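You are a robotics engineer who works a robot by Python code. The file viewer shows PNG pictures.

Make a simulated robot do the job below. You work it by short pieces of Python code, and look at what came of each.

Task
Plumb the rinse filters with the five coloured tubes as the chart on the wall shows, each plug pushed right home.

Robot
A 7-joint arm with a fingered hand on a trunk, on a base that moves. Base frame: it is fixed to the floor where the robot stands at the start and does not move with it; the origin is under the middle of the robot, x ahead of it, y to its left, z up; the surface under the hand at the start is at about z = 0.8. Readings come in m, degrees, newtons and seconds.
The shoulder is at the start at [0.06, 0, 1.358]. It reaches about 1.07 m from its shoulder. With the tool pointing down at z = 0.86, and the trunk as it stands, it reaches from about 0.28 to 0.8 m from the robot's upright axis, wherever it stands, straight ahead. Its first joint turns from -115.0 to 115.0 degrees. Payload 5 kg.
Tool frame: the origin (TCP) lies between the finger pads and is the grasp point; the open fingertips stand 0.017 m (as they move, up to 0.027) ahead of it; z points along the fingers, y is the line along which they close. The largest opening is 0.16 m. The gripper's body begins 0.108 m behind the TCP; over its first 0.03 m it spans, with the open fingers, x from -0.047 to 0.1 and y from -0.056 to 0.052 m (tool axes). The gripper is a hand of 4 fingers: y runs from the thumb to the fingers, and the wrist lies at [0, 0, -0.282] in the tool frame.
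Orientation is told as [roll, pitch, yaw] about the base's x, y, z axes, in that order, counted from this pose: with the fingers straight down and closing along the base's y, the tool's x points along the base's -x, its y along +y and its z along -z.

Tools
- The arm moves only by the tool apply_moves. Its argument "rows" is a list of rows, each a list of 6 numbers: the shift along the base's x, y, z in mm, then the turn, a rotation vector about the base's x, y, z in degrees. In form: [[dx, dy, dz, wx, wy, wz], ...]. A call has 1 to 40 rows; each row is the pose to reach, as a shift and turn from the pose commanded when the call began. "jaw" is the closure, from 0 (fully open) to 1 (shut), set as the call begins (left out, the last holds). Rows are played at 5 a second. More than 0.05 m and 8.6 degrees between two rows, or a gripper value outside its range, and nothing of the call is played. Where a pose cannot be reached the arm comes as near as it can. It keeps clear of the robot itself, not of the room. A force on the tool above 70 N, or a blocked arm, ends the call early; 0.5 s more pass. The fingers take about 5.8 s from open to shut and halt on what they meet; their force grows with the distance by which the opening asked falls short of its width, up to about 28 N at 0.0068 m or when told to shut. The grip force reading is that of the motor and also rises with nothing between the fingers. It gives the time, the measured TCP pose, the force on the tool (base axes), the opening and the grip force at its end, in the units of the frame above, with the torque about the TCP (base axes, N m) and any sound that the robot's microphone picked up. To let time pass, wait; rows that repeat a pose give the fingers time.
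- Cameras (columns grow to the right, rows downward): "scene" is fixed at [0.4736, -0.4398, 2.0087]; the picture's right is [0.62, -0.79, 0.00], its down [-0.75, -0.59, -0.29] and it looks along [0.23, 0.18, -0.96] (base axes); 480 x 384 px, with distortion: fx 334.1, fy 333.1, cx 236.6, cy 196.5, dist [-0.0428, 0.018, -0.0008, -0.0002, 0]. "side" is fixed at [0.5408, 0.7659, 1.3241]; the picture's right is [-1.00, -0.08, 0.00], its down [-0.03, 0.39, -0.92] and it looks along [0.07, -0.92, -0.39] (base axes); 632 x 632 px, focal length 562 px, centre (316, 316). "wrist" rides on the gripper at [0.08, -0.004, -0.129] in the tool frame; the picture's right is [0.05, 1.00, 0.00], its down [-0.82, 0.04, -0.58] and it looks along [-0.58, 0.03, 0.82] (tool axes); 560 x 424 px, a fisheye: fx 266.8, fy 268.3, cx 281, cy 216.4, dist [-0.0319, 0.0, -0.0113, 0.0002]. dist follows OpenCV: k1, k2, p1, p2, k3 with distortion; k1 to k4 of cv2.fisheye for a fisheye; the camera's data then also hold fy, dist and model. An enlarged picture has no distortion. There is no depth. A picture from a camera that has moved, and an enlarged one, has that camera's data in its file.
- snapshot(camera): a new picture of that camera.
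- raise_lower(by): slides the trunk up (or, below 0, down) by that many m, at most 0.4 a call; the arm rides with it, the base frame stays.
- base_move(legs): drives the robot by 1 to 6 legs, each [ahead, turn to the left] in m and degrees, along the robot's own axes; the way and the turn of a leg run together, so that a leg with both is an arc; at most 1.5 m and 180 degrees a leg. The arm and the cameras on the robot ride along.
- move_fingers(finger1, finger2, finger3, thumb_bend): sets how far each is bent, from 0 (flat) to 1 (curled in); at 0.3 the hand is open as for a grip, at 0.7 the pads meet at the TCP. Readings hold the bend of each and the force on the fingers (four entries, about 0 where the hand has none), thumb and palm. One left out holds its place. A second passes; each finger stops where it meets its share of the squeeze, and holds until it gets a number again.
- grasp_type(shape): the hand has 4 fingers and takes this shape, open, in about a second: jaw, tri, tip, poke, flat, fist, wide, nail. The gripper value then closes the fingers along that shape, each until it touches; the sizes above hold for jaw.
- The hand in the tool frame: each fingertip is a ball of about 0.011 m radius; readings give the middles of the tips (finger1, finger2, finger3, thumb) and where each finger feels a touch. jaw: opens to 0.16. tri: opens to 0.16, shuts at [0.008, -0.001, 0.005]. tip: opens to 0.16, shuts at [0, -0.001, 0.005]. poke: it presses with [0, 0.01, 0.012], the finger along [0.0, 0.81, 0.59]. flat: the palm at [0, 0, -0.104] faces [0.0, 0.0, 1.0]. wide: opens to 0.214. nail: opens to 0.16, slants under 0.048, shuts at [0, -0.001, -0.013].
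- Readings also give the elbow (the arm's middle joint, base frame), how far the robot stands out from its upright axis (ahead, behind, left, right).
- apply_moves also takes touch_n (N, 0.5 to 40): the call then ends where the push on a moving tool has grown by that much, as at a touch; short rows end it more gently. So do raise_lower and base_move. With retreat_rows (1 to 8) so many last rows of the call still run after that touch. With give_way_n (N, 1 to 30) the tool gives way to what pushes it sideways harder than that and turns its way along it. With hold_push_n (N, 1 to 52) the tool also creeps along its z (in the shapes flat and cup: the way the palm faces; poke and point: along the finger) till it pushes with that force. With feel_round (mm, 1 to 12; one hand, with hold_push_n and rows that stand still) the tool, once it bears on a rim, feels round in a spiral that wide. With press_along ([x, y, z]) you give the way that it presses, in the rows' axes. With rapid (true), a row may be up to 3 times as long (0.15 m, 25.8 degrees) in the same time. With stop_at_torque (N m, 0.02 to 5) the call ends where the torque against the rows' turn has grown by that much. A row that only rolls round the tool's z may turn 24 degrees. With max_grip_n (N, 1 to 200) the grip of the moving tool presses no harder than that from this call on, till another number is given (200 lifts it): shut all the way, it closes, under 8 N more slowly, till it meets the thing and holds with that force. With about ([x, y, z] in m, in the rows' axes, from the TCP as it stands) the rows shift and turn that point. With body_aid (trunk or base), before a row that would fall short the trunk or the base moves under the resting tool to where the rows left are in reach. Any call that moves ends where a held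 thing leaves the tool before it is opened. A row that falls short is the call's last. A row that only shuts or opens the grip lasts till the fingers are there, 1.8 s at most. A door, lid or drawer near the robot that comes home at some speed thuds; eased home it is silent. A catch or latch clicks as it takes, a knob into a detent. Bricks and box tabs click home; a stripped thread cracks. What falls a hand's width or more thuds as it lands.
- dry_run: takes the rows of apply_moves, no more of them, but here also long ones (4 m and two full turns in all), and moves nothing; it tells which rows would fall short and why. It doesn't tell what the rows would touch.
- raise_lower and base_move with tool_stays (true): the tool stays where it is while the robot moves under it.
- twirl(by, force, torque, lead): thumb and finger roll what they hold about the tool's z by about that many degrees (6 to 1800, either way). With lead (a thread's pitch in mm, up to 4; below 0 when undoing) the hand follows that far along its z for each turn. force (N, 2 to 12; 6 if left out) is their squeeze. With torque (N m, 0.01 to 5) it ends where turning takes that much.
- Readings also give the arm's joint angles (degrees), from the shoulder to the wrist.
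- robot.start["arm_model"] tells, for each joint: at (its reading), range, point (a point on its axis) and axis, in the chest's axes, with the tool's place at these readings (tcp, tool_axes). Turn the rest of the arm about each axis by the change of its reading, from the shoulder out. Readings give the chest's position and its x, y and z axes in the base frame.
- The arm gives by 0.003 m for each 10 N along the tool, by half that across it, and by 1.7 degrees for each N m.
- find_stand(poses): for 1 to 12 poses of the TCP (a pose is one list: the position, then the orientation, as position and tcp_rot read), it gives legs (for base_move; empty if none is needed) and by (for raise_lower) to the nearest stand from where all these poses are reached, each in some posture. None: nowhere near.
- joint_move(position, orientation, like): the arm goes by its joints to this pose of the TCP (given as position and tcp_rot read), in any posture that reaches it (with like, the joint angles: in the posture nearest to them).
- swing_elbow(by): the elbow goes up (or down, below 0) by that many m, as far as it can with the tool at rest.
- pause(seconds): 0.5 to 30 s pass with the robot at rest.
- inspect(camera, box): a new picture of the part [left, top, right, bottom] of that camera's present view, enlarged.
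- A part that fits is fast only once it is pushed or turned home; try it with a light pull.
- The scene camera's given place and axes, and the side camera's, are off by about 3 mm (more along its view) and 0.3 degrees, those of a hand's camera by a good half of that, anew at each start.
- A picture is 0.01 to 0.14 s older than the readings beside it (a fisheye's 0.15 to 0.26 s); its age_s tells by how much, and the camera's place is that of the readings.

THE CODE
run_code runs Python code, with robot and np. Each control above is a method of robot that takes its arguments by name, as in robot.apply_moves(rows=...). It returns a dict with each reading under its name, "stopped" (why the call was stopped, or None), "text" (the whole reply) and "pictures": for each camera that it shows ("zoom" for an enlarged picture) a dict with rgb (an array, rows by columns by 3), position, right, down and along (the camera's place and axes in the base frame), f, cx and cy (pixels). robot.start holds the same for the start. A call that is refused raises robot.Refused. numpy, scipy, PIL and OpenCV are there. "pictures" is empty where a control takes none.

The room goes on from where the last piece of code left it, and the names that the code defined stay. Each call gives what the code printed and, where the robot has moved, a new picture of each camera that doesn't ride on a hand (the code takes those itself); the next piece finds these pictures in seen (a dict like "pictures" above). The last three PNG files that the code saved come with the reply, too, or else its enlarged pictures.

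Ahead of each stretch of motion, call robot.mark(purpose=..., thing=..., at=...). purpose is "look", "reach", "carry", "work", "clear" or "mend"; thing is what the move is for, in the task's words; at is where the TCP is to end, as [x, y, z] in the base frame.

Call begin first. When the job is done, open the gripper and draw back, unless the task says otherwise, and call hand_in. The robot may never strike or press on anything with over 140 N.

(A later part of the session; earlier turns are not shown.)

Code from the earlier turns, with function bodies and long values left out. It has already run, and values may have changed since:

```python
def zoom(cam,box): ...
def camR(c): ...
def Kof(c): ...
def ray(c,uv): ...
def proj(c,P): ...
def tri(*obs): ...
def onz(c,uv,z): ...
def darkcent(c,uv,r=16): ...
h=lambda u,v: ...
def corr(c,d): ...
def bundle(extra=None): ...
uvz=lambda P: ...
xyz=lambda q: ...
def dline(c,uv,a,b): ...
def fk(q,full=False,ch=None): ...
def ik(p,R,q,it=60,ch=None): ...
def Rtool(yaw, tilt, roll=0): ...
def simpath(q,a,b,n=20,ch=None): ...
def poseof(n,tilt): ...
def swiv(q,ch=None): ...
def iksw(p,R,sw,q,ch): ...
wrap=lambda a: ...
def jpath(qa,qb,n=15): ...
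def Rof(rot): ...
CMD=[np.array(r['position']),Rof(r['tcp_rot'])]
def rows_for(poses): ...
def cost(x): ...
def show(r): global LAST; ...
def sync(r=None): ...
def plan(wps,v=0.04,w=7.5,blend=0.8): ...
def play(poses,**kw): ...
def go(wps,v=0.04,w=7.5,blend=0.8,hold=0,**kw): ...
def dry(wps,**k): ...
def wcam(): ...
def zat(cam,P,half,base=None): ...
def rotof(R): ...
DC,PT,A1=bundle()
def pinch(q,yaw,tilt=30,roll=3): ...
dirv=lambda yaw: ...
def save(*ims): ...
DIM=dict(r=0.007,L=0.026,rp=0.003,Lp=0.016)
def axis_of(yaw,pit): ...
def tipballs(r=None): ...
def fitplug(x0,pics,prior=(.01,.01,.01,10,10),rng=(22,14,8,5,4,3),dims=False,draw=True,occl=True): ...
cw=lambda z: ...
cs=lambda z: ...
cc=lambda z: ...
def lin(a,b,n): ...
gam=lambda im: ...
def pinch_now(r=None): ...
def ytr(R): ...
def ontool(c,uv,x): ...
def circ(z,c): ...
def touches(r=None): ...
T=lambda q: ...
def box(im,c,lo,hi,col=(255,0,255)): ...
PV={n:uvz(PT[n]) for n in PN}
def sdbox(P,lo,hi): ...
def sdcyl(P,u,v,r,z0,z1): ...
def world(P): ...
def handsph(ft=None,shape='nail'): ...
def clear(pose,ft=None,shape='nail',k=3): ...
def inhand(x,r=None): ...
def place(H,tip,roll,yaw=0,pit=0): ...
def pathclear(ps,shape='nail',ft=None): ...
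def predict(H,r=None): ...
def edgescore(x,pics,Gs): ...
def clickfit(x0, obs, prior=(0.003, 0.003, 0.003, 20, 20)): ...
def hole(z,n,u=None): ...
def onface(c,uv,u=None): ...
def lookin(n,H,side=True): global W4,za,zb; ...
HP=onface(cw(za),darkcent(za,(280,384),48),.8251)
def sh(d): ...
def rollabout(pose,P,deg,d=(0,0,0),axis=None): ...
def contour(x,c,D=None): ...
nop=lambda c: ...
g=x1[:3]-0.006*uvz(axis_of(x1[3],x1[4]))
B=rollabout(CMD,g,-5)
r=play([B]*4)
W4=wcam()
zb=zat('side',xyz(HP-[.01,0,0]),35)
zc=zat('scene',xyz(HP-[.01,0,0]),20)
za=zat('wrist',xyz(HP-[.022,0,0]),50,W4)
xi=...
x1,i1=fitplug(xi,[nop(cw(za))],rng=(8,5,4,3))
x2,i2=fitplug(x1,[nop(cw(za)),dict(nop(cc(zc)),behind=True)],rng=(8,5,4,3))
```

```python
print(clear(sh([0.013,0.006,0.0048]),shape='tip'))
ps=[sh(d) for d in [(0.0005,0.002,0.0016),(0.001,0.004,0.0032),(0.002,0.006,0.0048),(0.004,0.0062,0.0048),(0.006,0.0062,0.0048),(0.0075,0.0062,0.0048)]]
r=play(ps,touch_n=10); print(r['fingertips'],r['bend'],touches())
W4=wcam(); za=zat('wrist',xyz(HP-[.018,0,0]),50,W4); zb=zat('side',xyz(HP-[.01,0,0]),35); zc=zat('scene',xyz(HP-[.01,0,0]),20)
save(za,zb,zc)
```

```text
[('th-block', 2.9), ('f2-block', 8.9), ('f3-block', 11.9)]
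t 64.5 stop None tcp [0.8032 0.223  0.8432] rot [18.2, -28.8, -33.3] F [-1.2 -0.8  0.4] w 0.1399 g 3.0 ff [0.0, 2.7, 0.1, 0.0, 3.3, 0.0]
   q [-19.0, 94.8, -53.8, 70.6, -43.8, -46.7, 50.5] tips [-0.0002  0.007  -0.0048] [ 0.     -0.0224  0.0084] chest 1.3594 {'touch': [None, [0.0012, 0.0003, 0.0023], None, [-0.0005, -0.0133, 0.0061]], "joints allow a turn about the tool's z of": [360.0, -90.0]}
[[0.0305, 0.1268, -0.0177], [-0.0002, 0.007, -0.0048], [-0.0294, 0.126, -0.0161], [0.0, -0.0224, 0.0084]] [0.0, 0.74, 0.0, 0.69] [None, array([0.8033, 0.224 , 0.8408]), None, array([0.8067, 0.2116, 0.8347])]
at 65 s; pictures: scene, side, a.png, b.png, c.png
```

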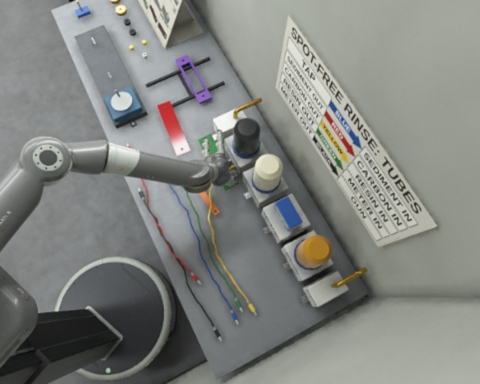

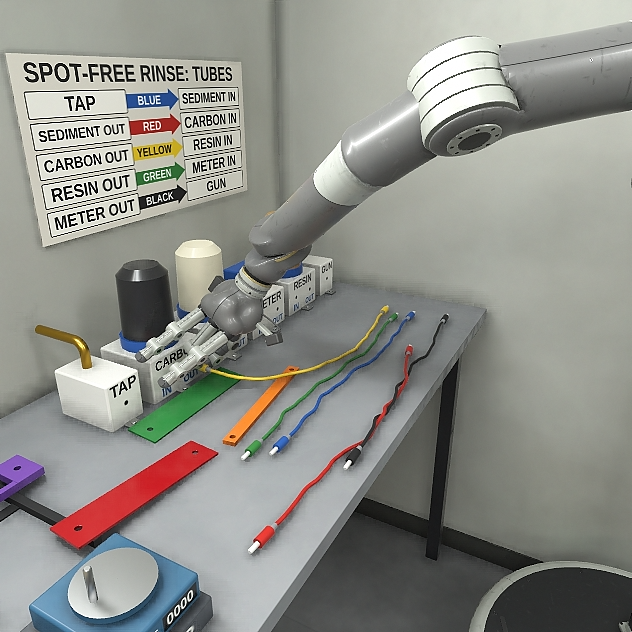

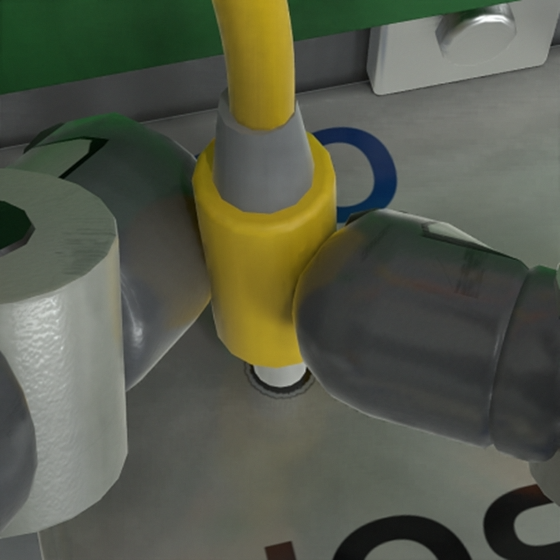

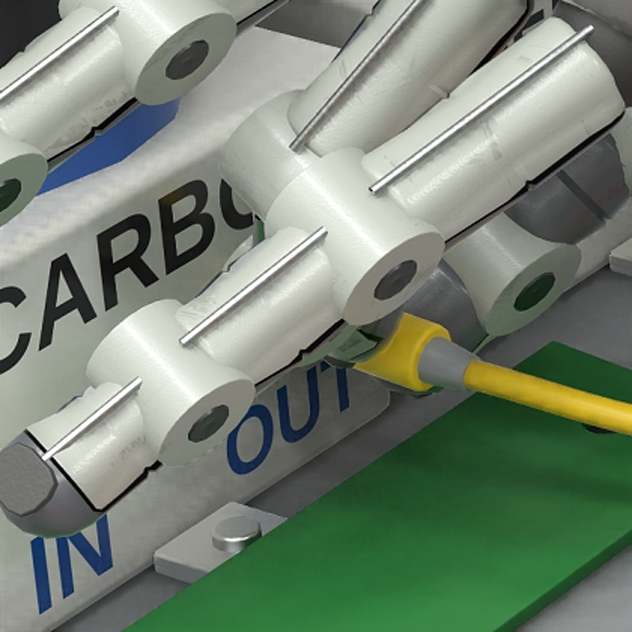

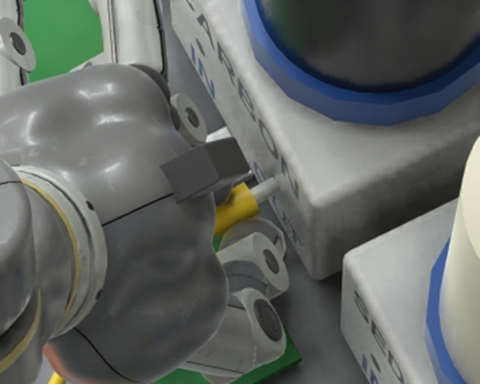

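```python
ps=[sh(d) for d in [(0,0,0),(0,-0.001,0),(0,-0.002,0),(0,-0.003,0),(0,-0.003,0)]]
r=play(ps,jaw=0.82); print(r['shape'],r['fingertips'],r['bend'],touches())
W4=wcam(); za=zat('wrist',xyz(HP-[.018,0,0]),60,W4); zb=zat('side',xyz(HP-[.01,0,0]),35); zc=zat('scene',xyz(HP-[.01,0,0]),20)
save(za,zb,zc)
```

```text
t 66.0 stop None tcp [0.803  0.2205 0.8438] rot [18.2, -28.9, -33.1] F [1.2 0.3 0.7] w 0.0422 g 0.0 ff [0.0, 0.0, 0.1, 0.1, 0.0, 0.1]
   q [-18.8, 94.8, -53.8, 70.7, -43.5, -46.9, 50.1] tips [ 0.      0.0236 -0.011 ] [ 0.0005 -0.0345 -0.0034] chest 1.3594 {"joints allow a turn about the tool's z of": [360.0, -90.0]}
nail [[0.0298, 0.1255, -0.0143], [0.0, 0.0236, -0.011], [-0.0294, 0.126, -0.0161], [0.0005, -0.0345, -0.0034]] [0.01, 0.69, 0.0, 0.51] []
at 66 s; pictures: scene, side, a.png, b.png, c.png
```

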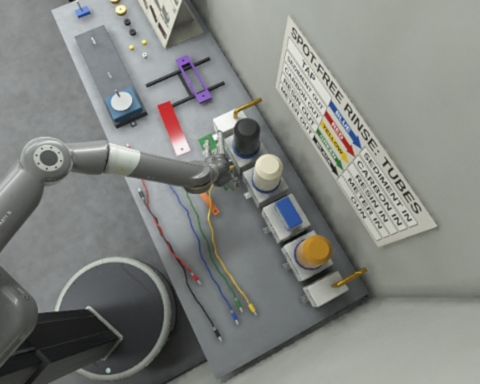

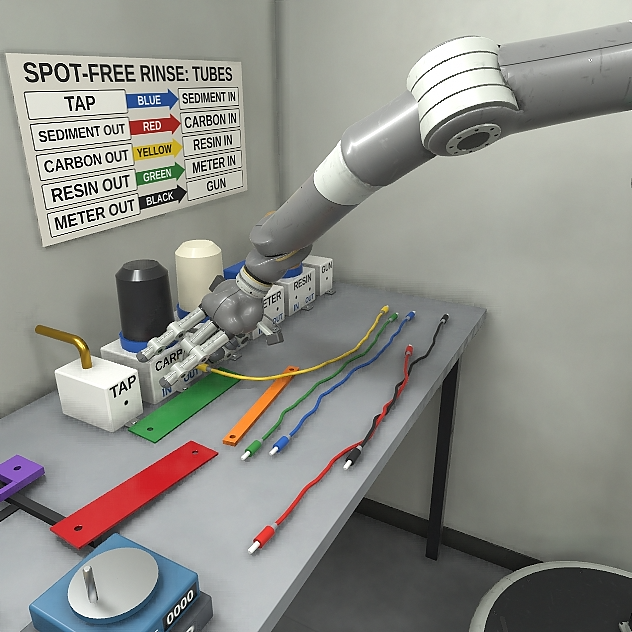

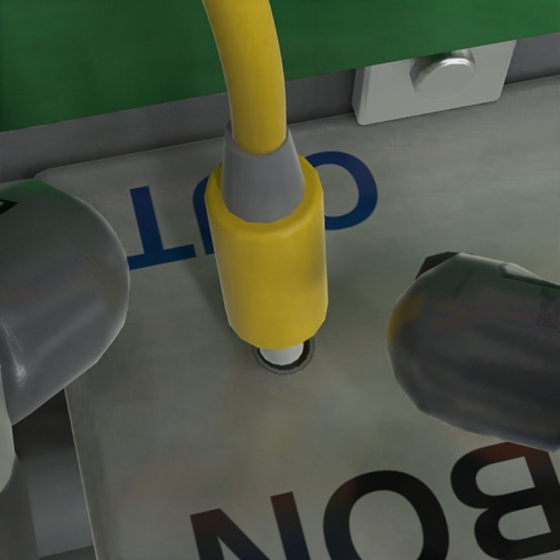

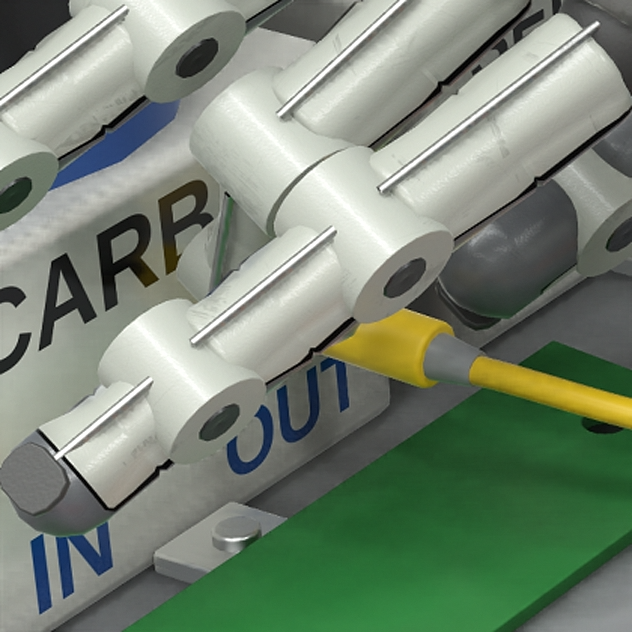

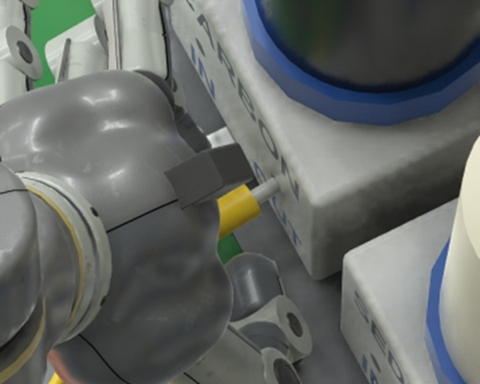

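```python
NC=np.array([-0.0065,-0.002,-0.0008]); FTN=np.array([[0.03,0.096,0.0045],[0,0.011,-0.011],[-0.03,0.096,0.0045],[0,-0.016,-0.0137]])
def nailat(q,yaw,tilt,roll):
    R=Rtool(yaw,tilt,roll); return (xyz(q)-R@NC,R)
for tilt in (18,25,32):
    for roll in (8,16,28): print(tilt,roll,[(yw,clear(nailat([0.8251-0.025,HP[1],HP[2]],yw,tilt,roll),ft=FTN,k=1)[0]) for yw in (0,4,7,10)])
xi=clickfit(np.r_[HP-[.022,0.002,0.002],5,5],[(cw(za),'rear',(266,241)),(cw(za),'front',(279,349)),(cw(za),.0225,(283,348))])
x1,i1=fitplug(xi,[nop(cw(za))],rng=(8,5,4,3)); print(onface(cw(za),(283,348),.8251))
a=uvz(axis_of(x1[3],x1[4])); rear=x1[:3]-a*DIM['L']/2; print('rear',rear)
B=nailat(rear-0.003*a,7,25,14)
r=play(lin(CMD,B,6),jaw=0.885,touch_n=3); print(r['shape'],r['fingertips'],r['bend'],touches())
def look3(P=None,half=50):
    global W4,za,zb,zc
    P=HP-[.018,0,0] if P is None else P
    W4=wcam(); za=zat('wrist',xyz(P),half,W4); zb=zat('side',xyz(P),35); zc=zat('scene',xyz(P),20); save(za,zb,zc)
look3(rear)
```

```text
18 8 [(0, ('f3-block', -8.6)), (4, ('f3-block', -1.8)), (7, ('f3-block', 3.4)), (10, ('f3-block', 8.6))]
18 16 [(0, ('f3-block', -8.6)), (4, ('f3-block', -2.0)), (7, ('f3-block', 3.0)), (10, ('f3-block', 8.0))]
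18 28 [(0, ('f3-block', -7.9)), (4, ('f3-block', -2.3)), (7, ('f3-block', 2.2)), (10, ('f3-block', 6.7))]
25 8 [(0, ('f3-block', -8.1)), (4, ('f3-block', -1.4)), (7, ('f3-block', 3.8)), (10, ('f3-block', 9.0))]
25 16 [(0, ('f3-block', -8.1)), (4, ('f3-block', -1.6)), (7, ('f3-block', 3.3)), (10, ('f3-block', 8.3))]
25 28 [(0, ('f3-block', -5.7)), (4, ('f3-block', -1.1)), (7, ('f3-block', 3.1)), (10, ('f3-block', 7.4))]
32 8 [(0, ('f3-block', -7.3)), (4, ('f3-block', -0.6)), (7, ('f3-block', 4.5)), (10, ('f3-block', 9.7))]
32 16 [(0, ('f3-block', -7.3)), (4, ('f3-block', -0.9)), (7, ('f3-block', 4.0)), (10, ('f3-block', 9.0))]
32 28 [(0, ('f3-block', -3.2)), (4, ('f3-block', 0.8)), (7, ('f3-block', 4.6)), (10, ('f3-block', 8.7))]
plug [0.8005 0.2173 0.8371 3.6577 3.4477] rms px 0.37 
[0.8251 0.219  0.8391]
rear [0.7877 0.2165 0.8363]
t 68.3 stop None tcp [0.781  0.2197 0.8321] rot [15.4, -24.6, -23.9] F [ 0.8 -0.7  0.6] w 0.0181 g 0.1 ff [0.0, 0.0, 0.0, 0.0, 0.1, 0.1]
   q [-17.7, 95.2, -54.5, 69.9, -48.1, -53.8, 50.2] tips [ 0.0001  0.0184 -0.012 ] [ 0.     -0.0218 -0.0147] chest 1.3595 {"joints allow a turn about the tool's z of": [140.0, -110.0]}
nail [[0.0298, 0.1255, -0.0143], [0.0001, 0.0184, -0.012], [-0.0301, 0.1217, -0.0129], [0.0, -0.0218, -0.0147]] [0.01, 0.71, 0.03, 0.56] []
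at 68 s; pictures: scene, side, a.png, b.png, c.png
```

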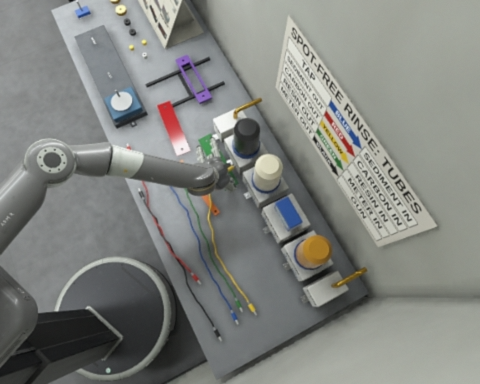

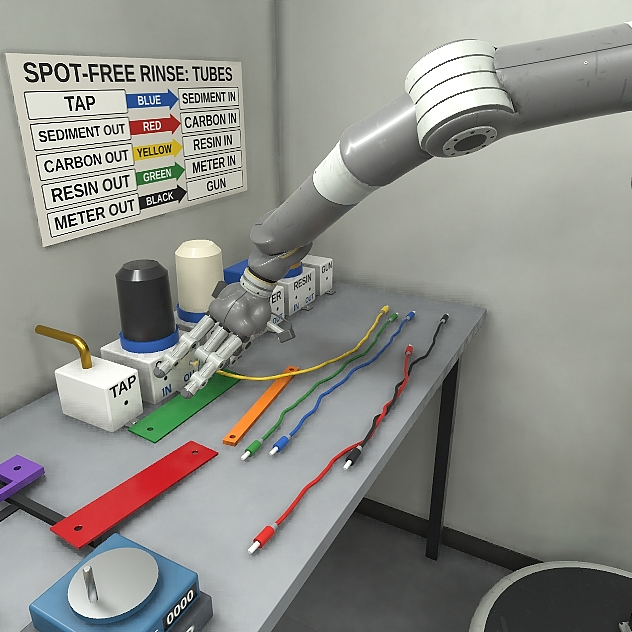

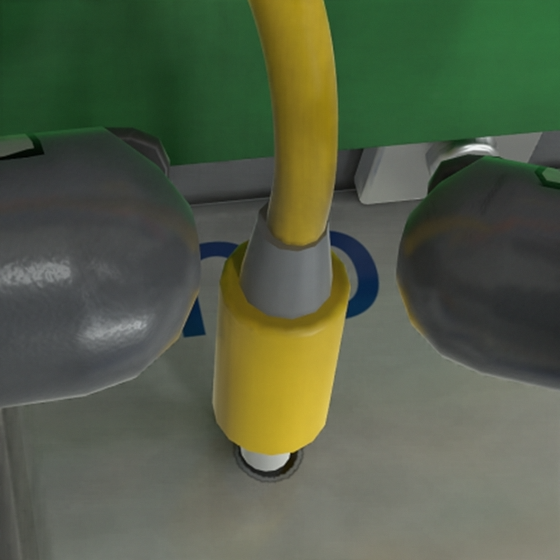

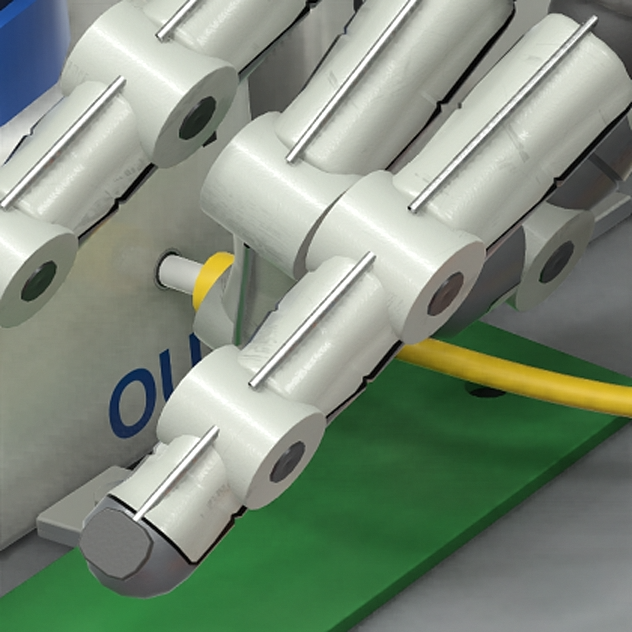

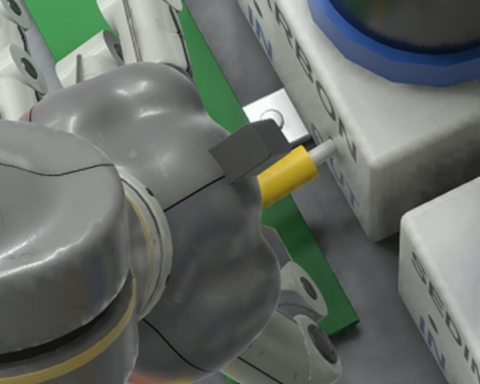

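```python
B=sh([0.0005,-0.0003,0])
r=play([B]*3,jaw=1.0,max_grip_n=5); print(r['fingertips'],r['bend'],touches())
z0=zat('wrist',xyz(rear),50,W4)
A=nailat([rear[0],HP[1],HP[2]+.0005],7,25,14); B=nailat([0.8251-0.0257+0.003,HP[1],HP[2]+.0005],7,25,14)
r=play(lin(CMD,A,2)+lin(A,B,8),touch_n=8); print(r['fingertips'],r['bend'],touches(),r['torque'])
look3(); save(np.hstack([z0['rgb'],za['rgb']]),zb,zc)
```

```text
t 70.0 stop None tcp [0.7815 0.2189 0.8328] rot [15.4, -24.6, -23.9] F [-0.3  0.1  0.1] w 0.0002 g 5.5 ff [0.0, 4.4, 0.0, 0.0, 6.1, 0.0]
   q [-17.6, 95.2, -54.5, 69.7, -48.2, -53.7, 50.3] tips [ 0.0004  0.0098 -0.0117] [-0.0001 -0.0153 -0.013 ] chest 1.3595 {'mean force': [-0.86, -0.12, -0.09], 'touch': [None, [-0.0057, 0.0019, -0.0021], None, [-0.0075, -0.0068, -0.0017]], "joints allow a turn about the tool's z of": [140.0, -110.0]}
[[0.0294, 0.1129, -0.0045], [0.0004, 0.0098, -0.0117], [-0.029, 0.1125, -0.0048], [-0.0001, -0.0153, -0.013]] [0.12, 0.74, 0.12, 0.6] [None, array([0.7856, 0.2202, 0.8375]), None, array([0.7884, 0.2119, 0.8358])]
t 72.1 stop stopped in row 8: the force on the tool changed by as much as was asked; the commanded pose now lies on the row's line, as far along as the tool got tcp [0.7892 0.2209 0.8343] rot [15.4, -24.6, -24.1] F [-3.  -0.5  1.1] w 0.0002 g 4.9 ff [0.1, 5.5, 0.0, 0.0, 7.8, 0.1]
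   q [-17.0, 95.3, -54.6, 68.2, -49.5, -53.3, 51.6] tips [ 0.0004  0.0098 -0.0117] [-0.0001 -0.0153 -0.013 ] chest 1.3595 {'touch': [None, [-0.0056, 0.0018, -0.0027], None, [-0.0072, -0.0068, -0.0014]], "joints allow a turn about the tool's z of": [130.0, -120.0], 'stopped in row 8': "the force on the tool changed by as much as was asked; the commanded pose now lies on the row's line, as far along as the tool got"}
[[0.0305, 0.0996, 0.0024], [0.0004, 0.0098, -0.0117], [-0.0308, 0.1007, 0.0023], [-0.0001, -0.0153, -0.013]] [0.23, 0.74, 0.23, 0.6] [None, array([0.793 , 0.2219, 0.8394]), None, array([0.796 , 0.214 , 0.8369])] [0.01, -0.02, -0.04]
at 72 s; pictures: scene, side, a.png, b.png, c.png
```

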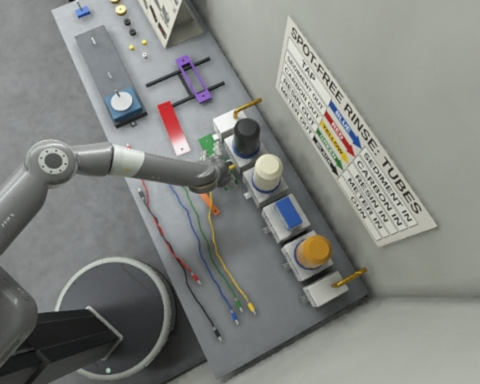

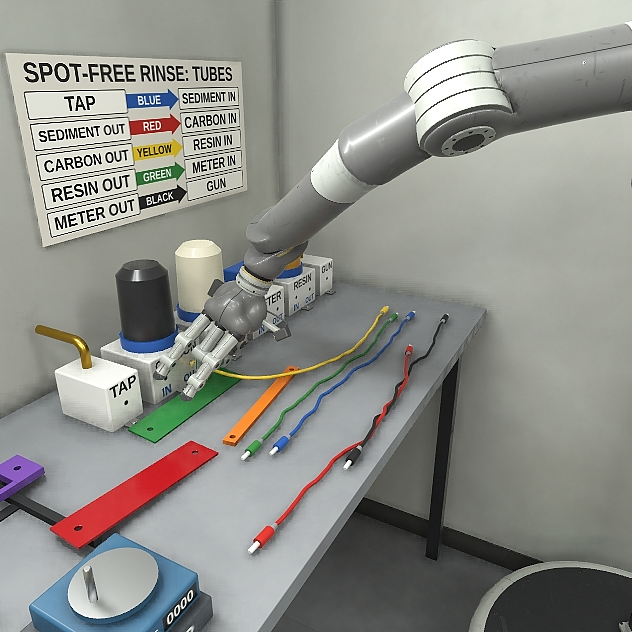

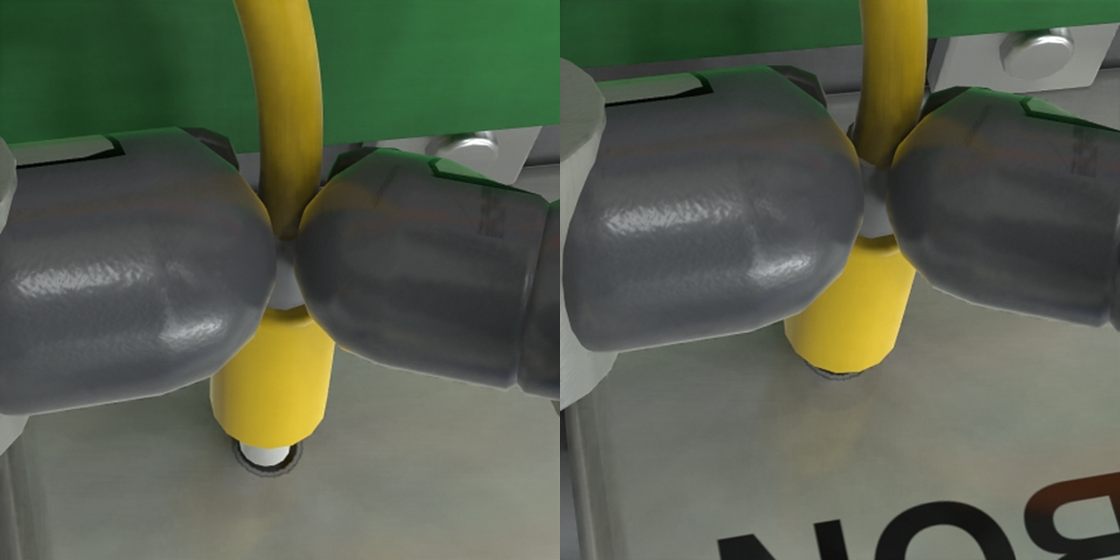

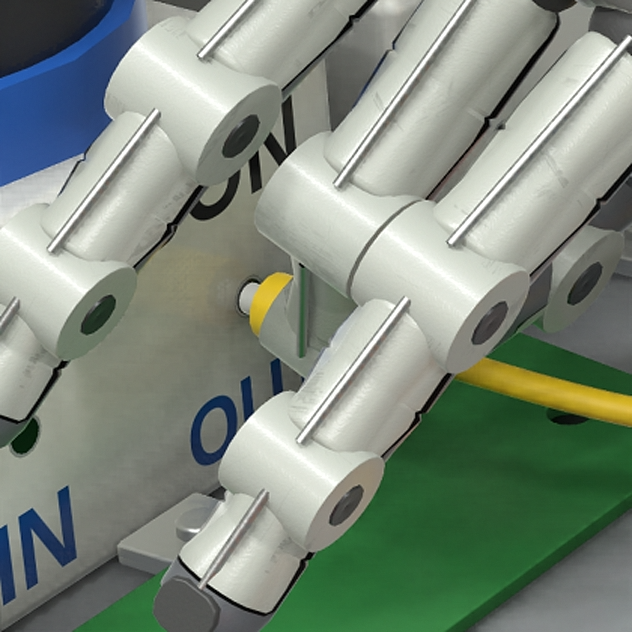

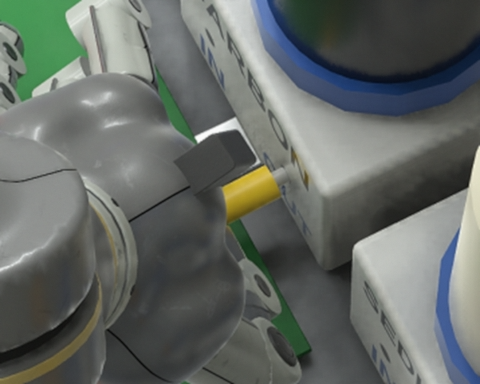

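```python
sync(); print(clear(sh([0.008,0,0])))
r=play([sh([0.001*k,0,0]) for k in range(1,10)],touch_n=18,max_grip_n=10); print(r['text']); print(touches())
look3()
```

```text
[('f3-block', 0.8), ('th-block', 17.6), ('f2-block', 23.9)]
t 74.2 stop None tcp [0.7888 0.2205 0.8346] rot [15.4, -24.1, -23.9] F [-18.5  -0.4   1. ] w 0.0002 g 9.7 ff [0.0, 12.1, 0.0, 0.0, 21.8, 0.1]
   q [-16.4, 95.5, -54.6, 67.1, -50.6, -53.3, 52.6] tips [ 0.0004  0.0098 -0.0117] [-0.0001 -0.0153 -0.013 ] chest 1.3597 {'touch': [None, [-0.0048, 0.0028, -0.0015], None, [-0.0074, -0.0071, -0.0012]], "joints allow a turn about the tool's z of": [130.0, -120.0]}
clock: 74.2
position: [0.8097, -0.1231, 0.8346]
tcp_rot: [15.4, -24.1, -23.9]
wrist_force: [-17.0, 7.2, 1.0]
torque: [0.02, -0.04, -0.15]
width: 0.0002
gripper_force: 9.7
shape: nail
bend: [0.26, 0.74, 0.26, 0.6]
finger forces: [0.0, 12.1, 0.0, 0.0, 21.8, 0.1]
fingertips: [[0.0298, 0.0967, 0.0037], [0.0004, 0.0098, -0.0117], [-0.0306, 0.0957, 0.0042], [-0.0001, -0.0153, -0.013]]
touch: [-, [-0.0048, 0.0028, -0.0015], -, [-0.0074, -0.0071, -0.0012]]
joint angles: [-16.4, 95.5, -54.6, 67.1, -50.6, -53.3, 52.6]
elbow: [0.4361, 0.0787, 1.297]
joints allow a turn about the tool's z of: [130.0, -120.0]
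trunk travel left (down, up): [-0.968, 0.022]
robot x, y, heading: [-0.0008, 0.0017, -0.1]
stands out: [0.881, 0.302, 0.345, 0.345]
chest position: [-0.0019, -0.0001, 1.3597]
chest axes: [[1.0, 0.0002, 0.0012], [-0.0002, 1.0, -0.0005], [-0.0012, 0.0005, 1.0]]
[None, array([0.7922, 0.2228, 0.8386]), None, array([0.7959, 0.2134, 0.837 ])]
at 74 s; pictures: scene, side, a.png, b.png, c.png
```

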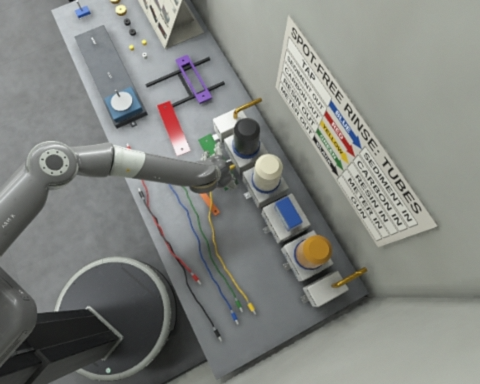

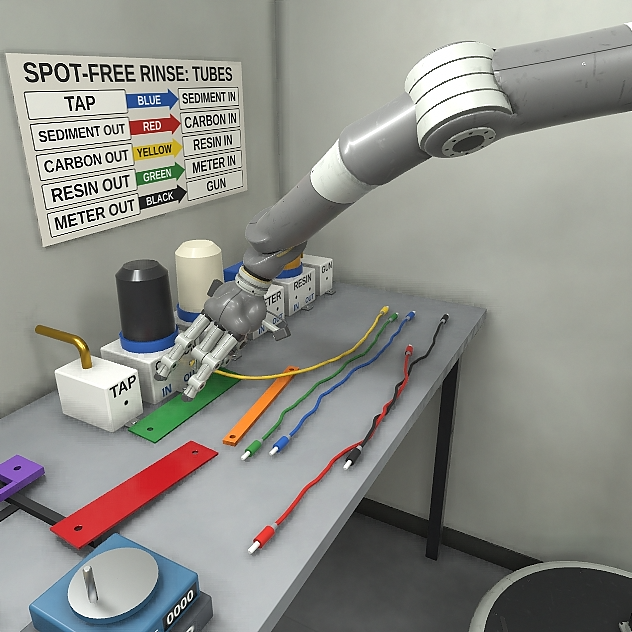

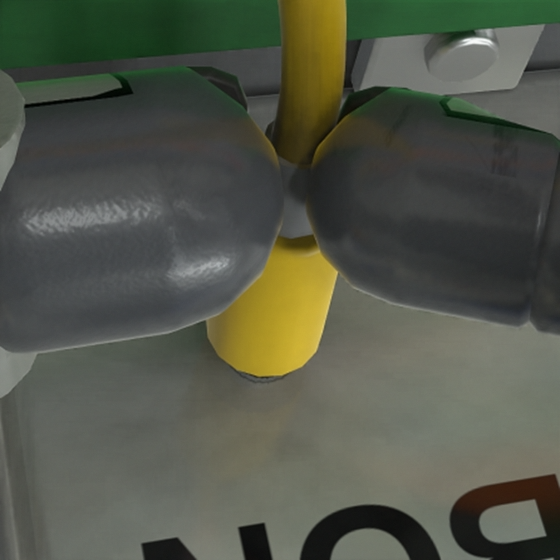

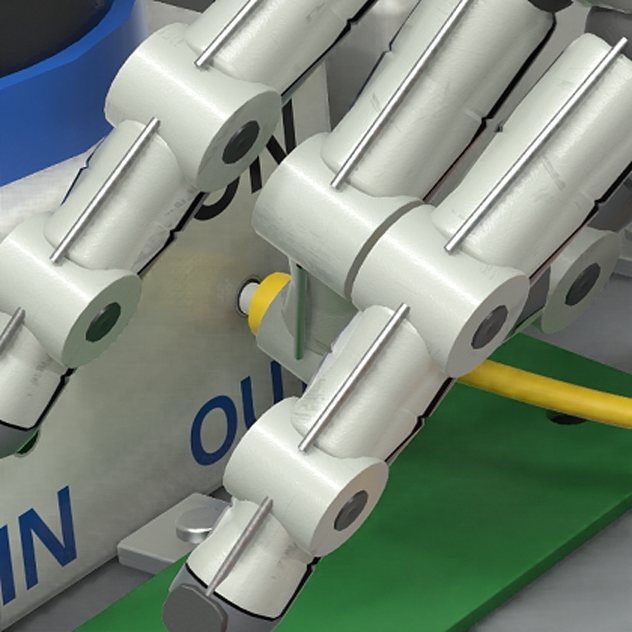

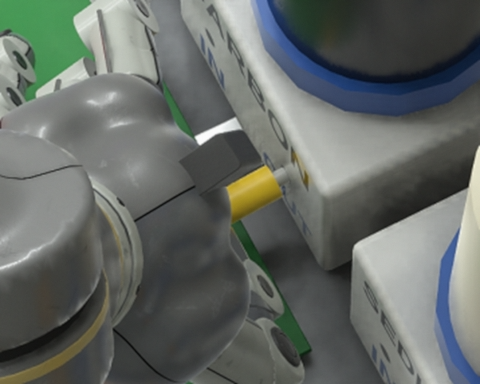

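```python
r=play([sh([0.001*k,0,0]) for k in range(1,9)],touch_n=15,max_grip_n=16); print(r['text']); print(touches())
look3()
```

```text
t 76.3 stop stopped in row 8: the force on the tool changed by as much as was asked; the commanded pose now lies on the row's line, as far along as the tool got tcp [0.789  0.2205 0.835 ] rot [15.4, -24.1, -24.0] F [-7.2 -0.4  5.2] w 0.0002 g 16.1 ff [0.0, 17.1, 0.1, 0.0, 21.6, 0.0]
   q [-16.2, 95.4, -54.5, 66.8, -51.0, -53.2, 52.8] tips [-0.0001  0.012  -0.0116] [-0.0001 -0.0153 -0.013 ] chest 1.359 {'touch': [None, [-0.0055, 0.003, -0.0024], None, [-0.0078, -0.0075, -0.0004]], "joints allow a turn about the tool's z of": [130.0, -120.0], 'stopped in row 8': "the force on the tool changed by as much as was asked; the commanded pose now lies on the row's line, as far along as the tool got"}
clock: 76.3
position: [0.8099, -0.1232, 0.835]
tcp_rot: [15.4, -24.1, -24.0]
wrist_force: [-6.7, 2.6, 5.2]
torque: [-0.03, -0.02, -0.07]
width: 0.0002
gripper_force: 16.1
shape: nail
bend: [0.27, 0.74, 0.27, 0.85]
finger forces: [0.0, 17.1, 0.1, 0.0, 21.6, 0.0]
fingertips: [[0.0303, 0.0939, 0.0035], [-0.0001, 0.012, -0.0116], [-0.0303, 0.0942, 0.0039], [-0.0001, -0.0153, -0.013]]
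touch: [-, [-0.0055, 0.003, -0.0024], -, [-0.0078, -0.0075, -0.0004]]
joint angles: [-16.2, 95.4, -54.5, 66.8, -51.0, -53.2, 52.8]
elbow: [0.4368, 0.0768, 1.3025]
joints allow a turn about the tool's z of: [130.0, -120.0]
trunk travel left (down, up): [-0.968, 0.022]
robot x, y, heading: [-0.0003, 0.0017, -0.1]
stands out: [0.882, 0.302, 0.345, 0.345]
chest position: [-0.0005, 0.0002, 1.359]
chest axes: [[1.0, -0.0007, 0.0009], [0.0007, 1.0, -0.0003], [-0.0009, 0.0003, 1.0]]
stopped in row 8: the force on the tool changed by as much as was asked; the commanded pose now lies on the row's line, as far along as the tool got
[None, array([0.7927, 0.2227, 0.8401]), None, array([0.7968, 0.2132, 0.8367])]
at 76 s; pictures: scene, side, a.png, b.png, c.png
```

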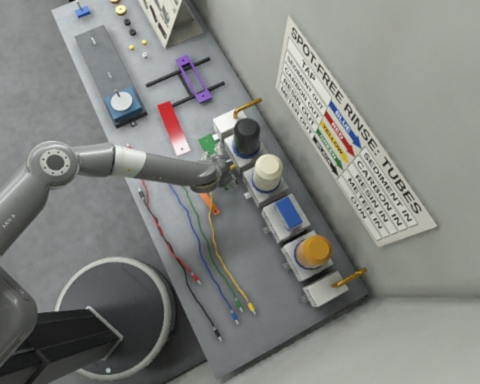

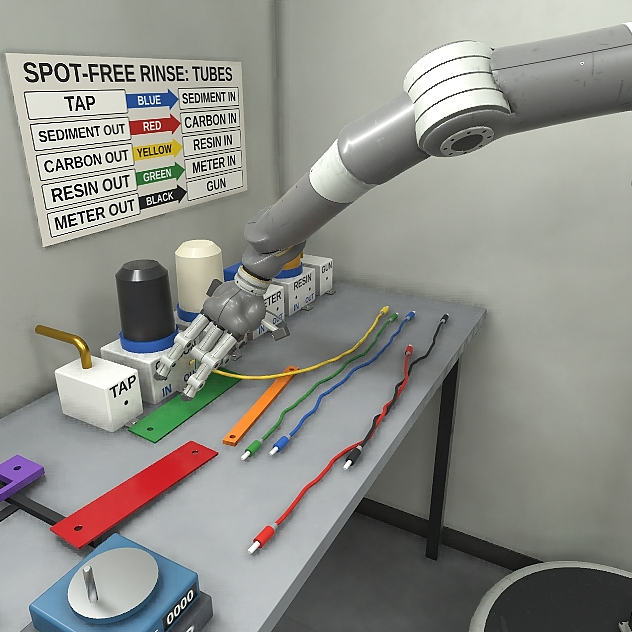

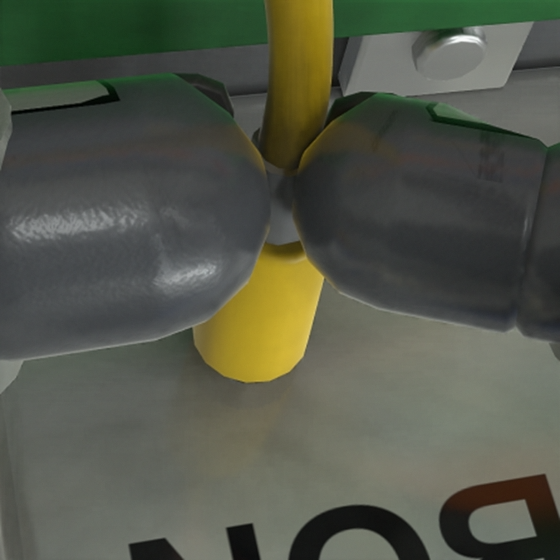

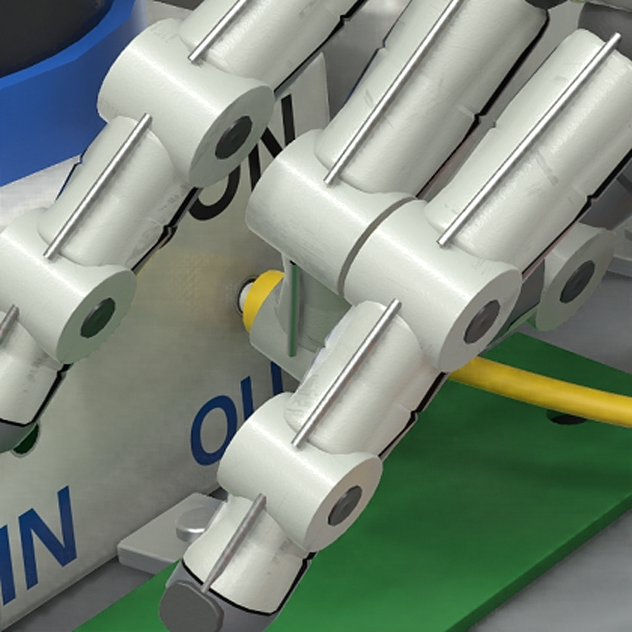

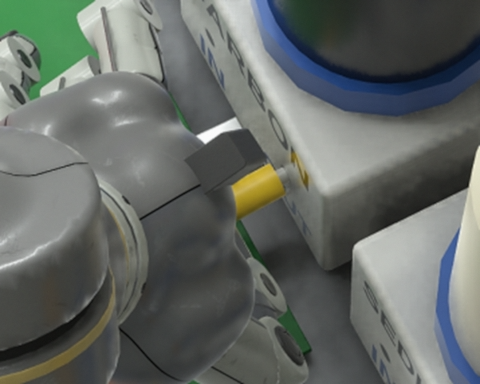

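```python
xi=clickfit(np.r_[HP-[.016,0.0,0.0],0,0],[(cw(za),'rear',(273,263)),(cw(za),'front',(250,382))],prior=(.001,.001,.001,5,5))
x1,i1=fitplug(xi,[nop(cw(za))],rng=(6,5,4,3),prior=(.002,.002,.002,5,5))
zb0=zb
sync()
r=play([sh([0.0013*k,0,0.0013]) for k in range(0,9)],touch_n=25); print(touches())
look3(); save(za,np.hstack([zb0['rgb'][200:400,150:350],zb['rgb'][200:400,150:350]]).repeat(3,0).repeat(3,1),zc)
```

```text
plug [0.8087 0.217  0.8363 0.6788 4.34  ] rms px 0.18 
t 79.1 stop stopped in row 9: the force on the tool changed by as much as was asked; the commanded pose now lies on the row's line, as far along as the tool got tcp [0.7893 0.2201 0.8351] rot [15.4, -23.7, -23.8] F [-8.2  0.2  4.8] w 0.0002 g 16.2 ff [0.0, 17.2, 0.0, 0.1, 21.7, 0.0]
   q [-15.9, 95.3, -54.3, 66.4, -52.0, -53.2, 53.4] tips [-0.0001  0.012  -0.0116] [ 0.0003 -0.0142 -0.0136] chest 1.3589 {'touch': [None, [-0.0051, 0.0037, -0.0019], None, [-0.0076, -0.0067, -0.0022]], "joints allow a turn about the tool's z of": [130.0, -130.0], 'stopped in row 9': "the force on the tool changed by as much as was asked; the commanded pose now lies on the row's line, as far along as the tool got"}
[None, array([0.7928, 0.2232, 0.8397]), None, array([0.7962, 0.2131, 0.8385])]
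at 79 s; pictures: scene, side, a.png, b.png, c.png
```

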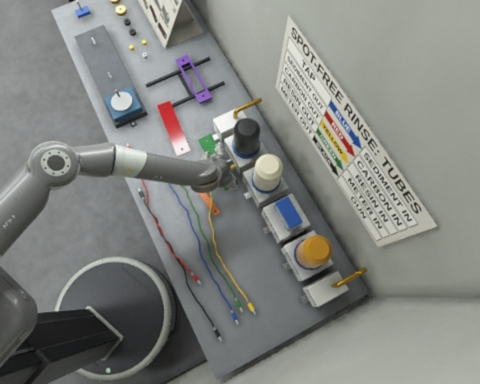

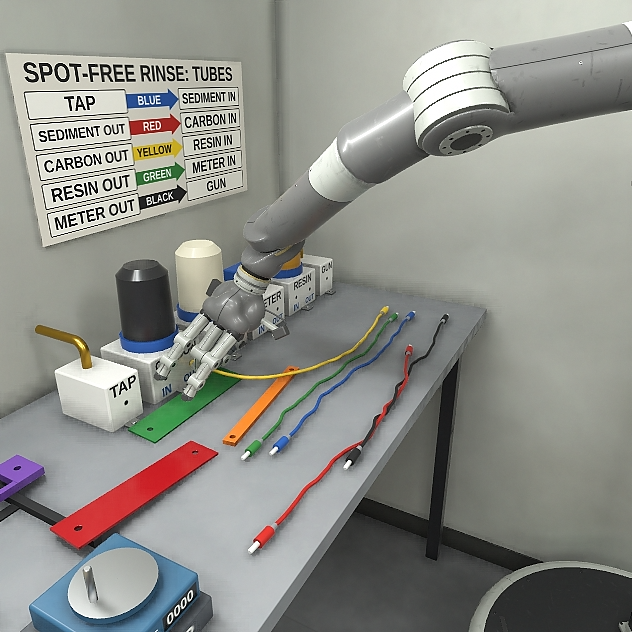

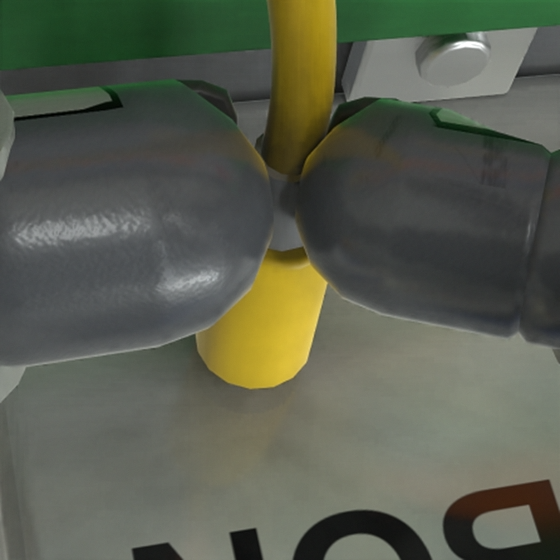

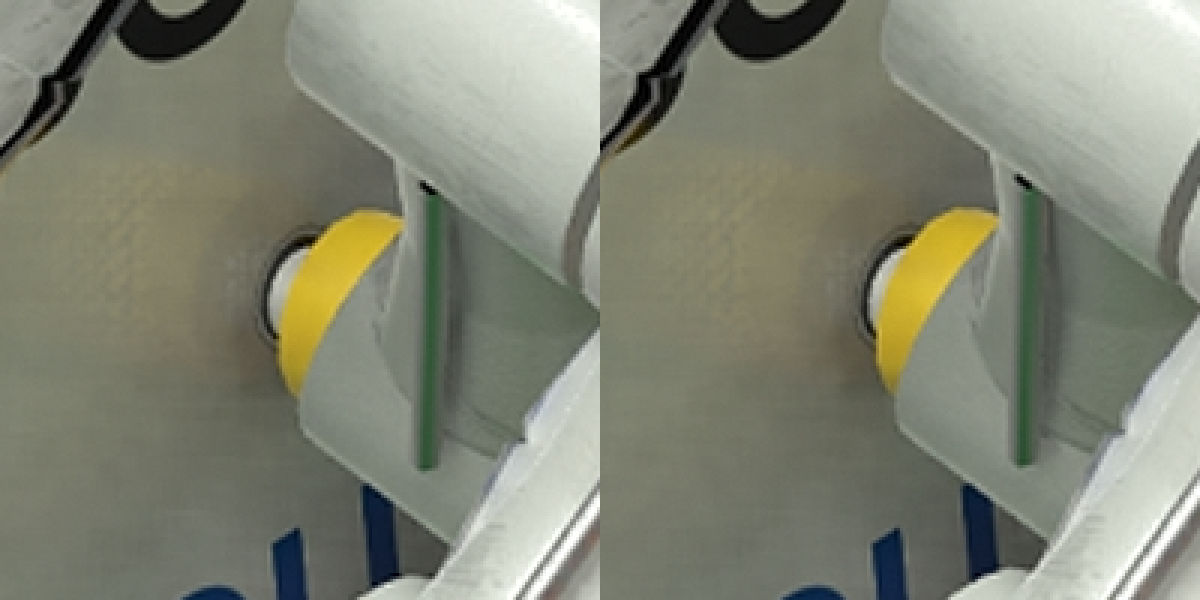

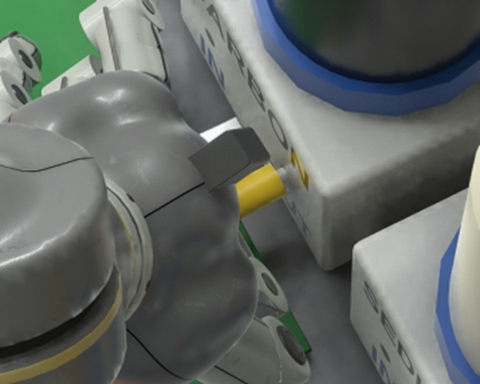

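```python
sync()
B=sh([0,0.0004,0.003])
r=play([sh([0,0.0002,0.0015]),B,B]); print(touches(),uvz(r['mean force']))
look3()
xi=x1+[0,0,0.001,0,-2]; x1,i1=fitplug(xi,[nop(cw(za))],rng=(10,6,5,4,3),prior=(.002,.002,.002,5,5))
save(i1,np.hstack([zb0['rgb'][200:400,150:350],zb['rgb'][200:400,150:350]]).repeat(3,0).repeat(3,1),zc)
for n in ['Cin','Sout']:
    z=zat('wrist',PT[n],47,W4); pr=proj(cw(z),PT[n])
    try: m=darkcent(z,pr,50); print(n,pr,m,onface(cw(z),m,.8251),PV[n])
    except Exception as e: print(e)
```

```text
t 80.0 stop None tcp [0.7889 0.2207 0.8347] rot [15.2, -23.5, -23.9] F [-7.1 -1.2 -1.9] w 0.0002 g 16.2 ff [0.1, 14.7, 0.0, 0.0, 23.7, 0.0]
   q [-15.9, 95.0, -54.3, 66.5, -52.5, -53.4, 53.8] tips [ 0.0001  0.0103 -0.0108] [ 0.0002 -0.014  -0.0133] chest 1.3589 {'touch': [None, [-0.0055, 0.0028, -0.0016], None, [-0.0086, -0.0072, -0.0013]], "joints allow a turn about the tool's z of": [130.0, -130.0]}
Traceback (most recent call last):
  File "code54", line 3, in <module>
    r=play([sh([0,0.0002,0.0015]),B,B]); print(touches(),uvz(r['mean force']))
                                                             ~^^^^^^^^^^^^^^
KeyError: 'mean force'
at 80 s; pictures: scene, side
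```

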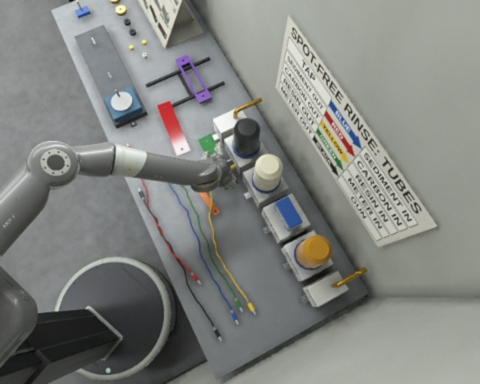

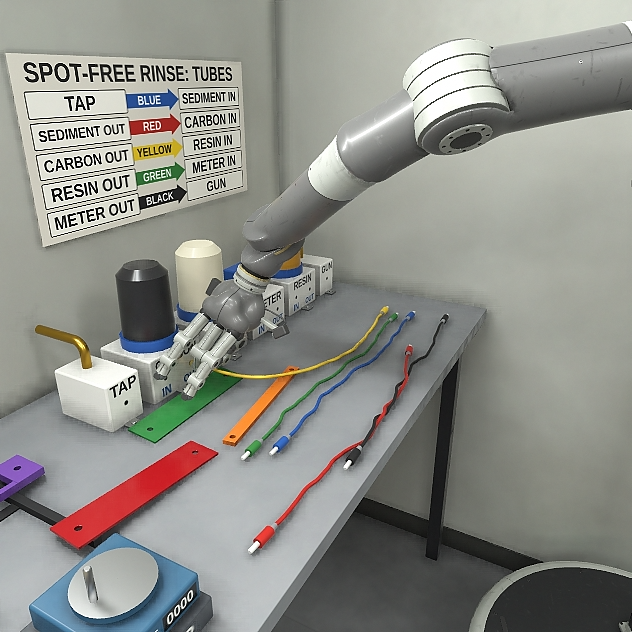

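```python
look3(); zb0=zb
r=play([sh([-0.0015*k,0,-0.0002*k]) for k in range(1,5)]); print(touches())
look3()
xi=x1+[0,0,0.001,0,-2]; x1,i1=fitplug(xi,[nop(cw(za))],rng=(10,6,5,4,3),prior=(.002,.002,.002,5,5))
save(i1,np.hstack([zb0['rgb'][200:400,150:350],zb['rgb'][200:400,150:350]]).repeat(3,0).repeat(3,1),zc)
```

```text
t 85.5 stop None tcp [0.7867 0.2223 0.8364] rot [15.3, -23.7, -23.9] F [ 1.4 -1.   1.3] w 0.0002 g 15.9 ff [0.1, 12.8, 0.0, 0.1, 14.6, 0.0]
   q [-16.3, 94.8, -54.1, 67.4, -51.8, -53.2, 52.8] tips [ 0.0001  0.0103 -0.0108] [ 0.0002 -0.014  -0.0133] chest 1.3593 {'touch': [None, [-0.0064, 0.003, -0.0002], None, [-0.008, -0.0073, 0.0]], "joints allow a turn about the tool's z of": [130.0, -120.0]}
[None, array([0.7922, 0.2252, 0.8399]), None, array([0.7949, 0.2153, 0.8379])]
plug [0.808  0.2194 0.8374 0.603  2.9551] rms px 0.34
at 85 s; pictures: scene, side, a.png, b.png, c.png
```

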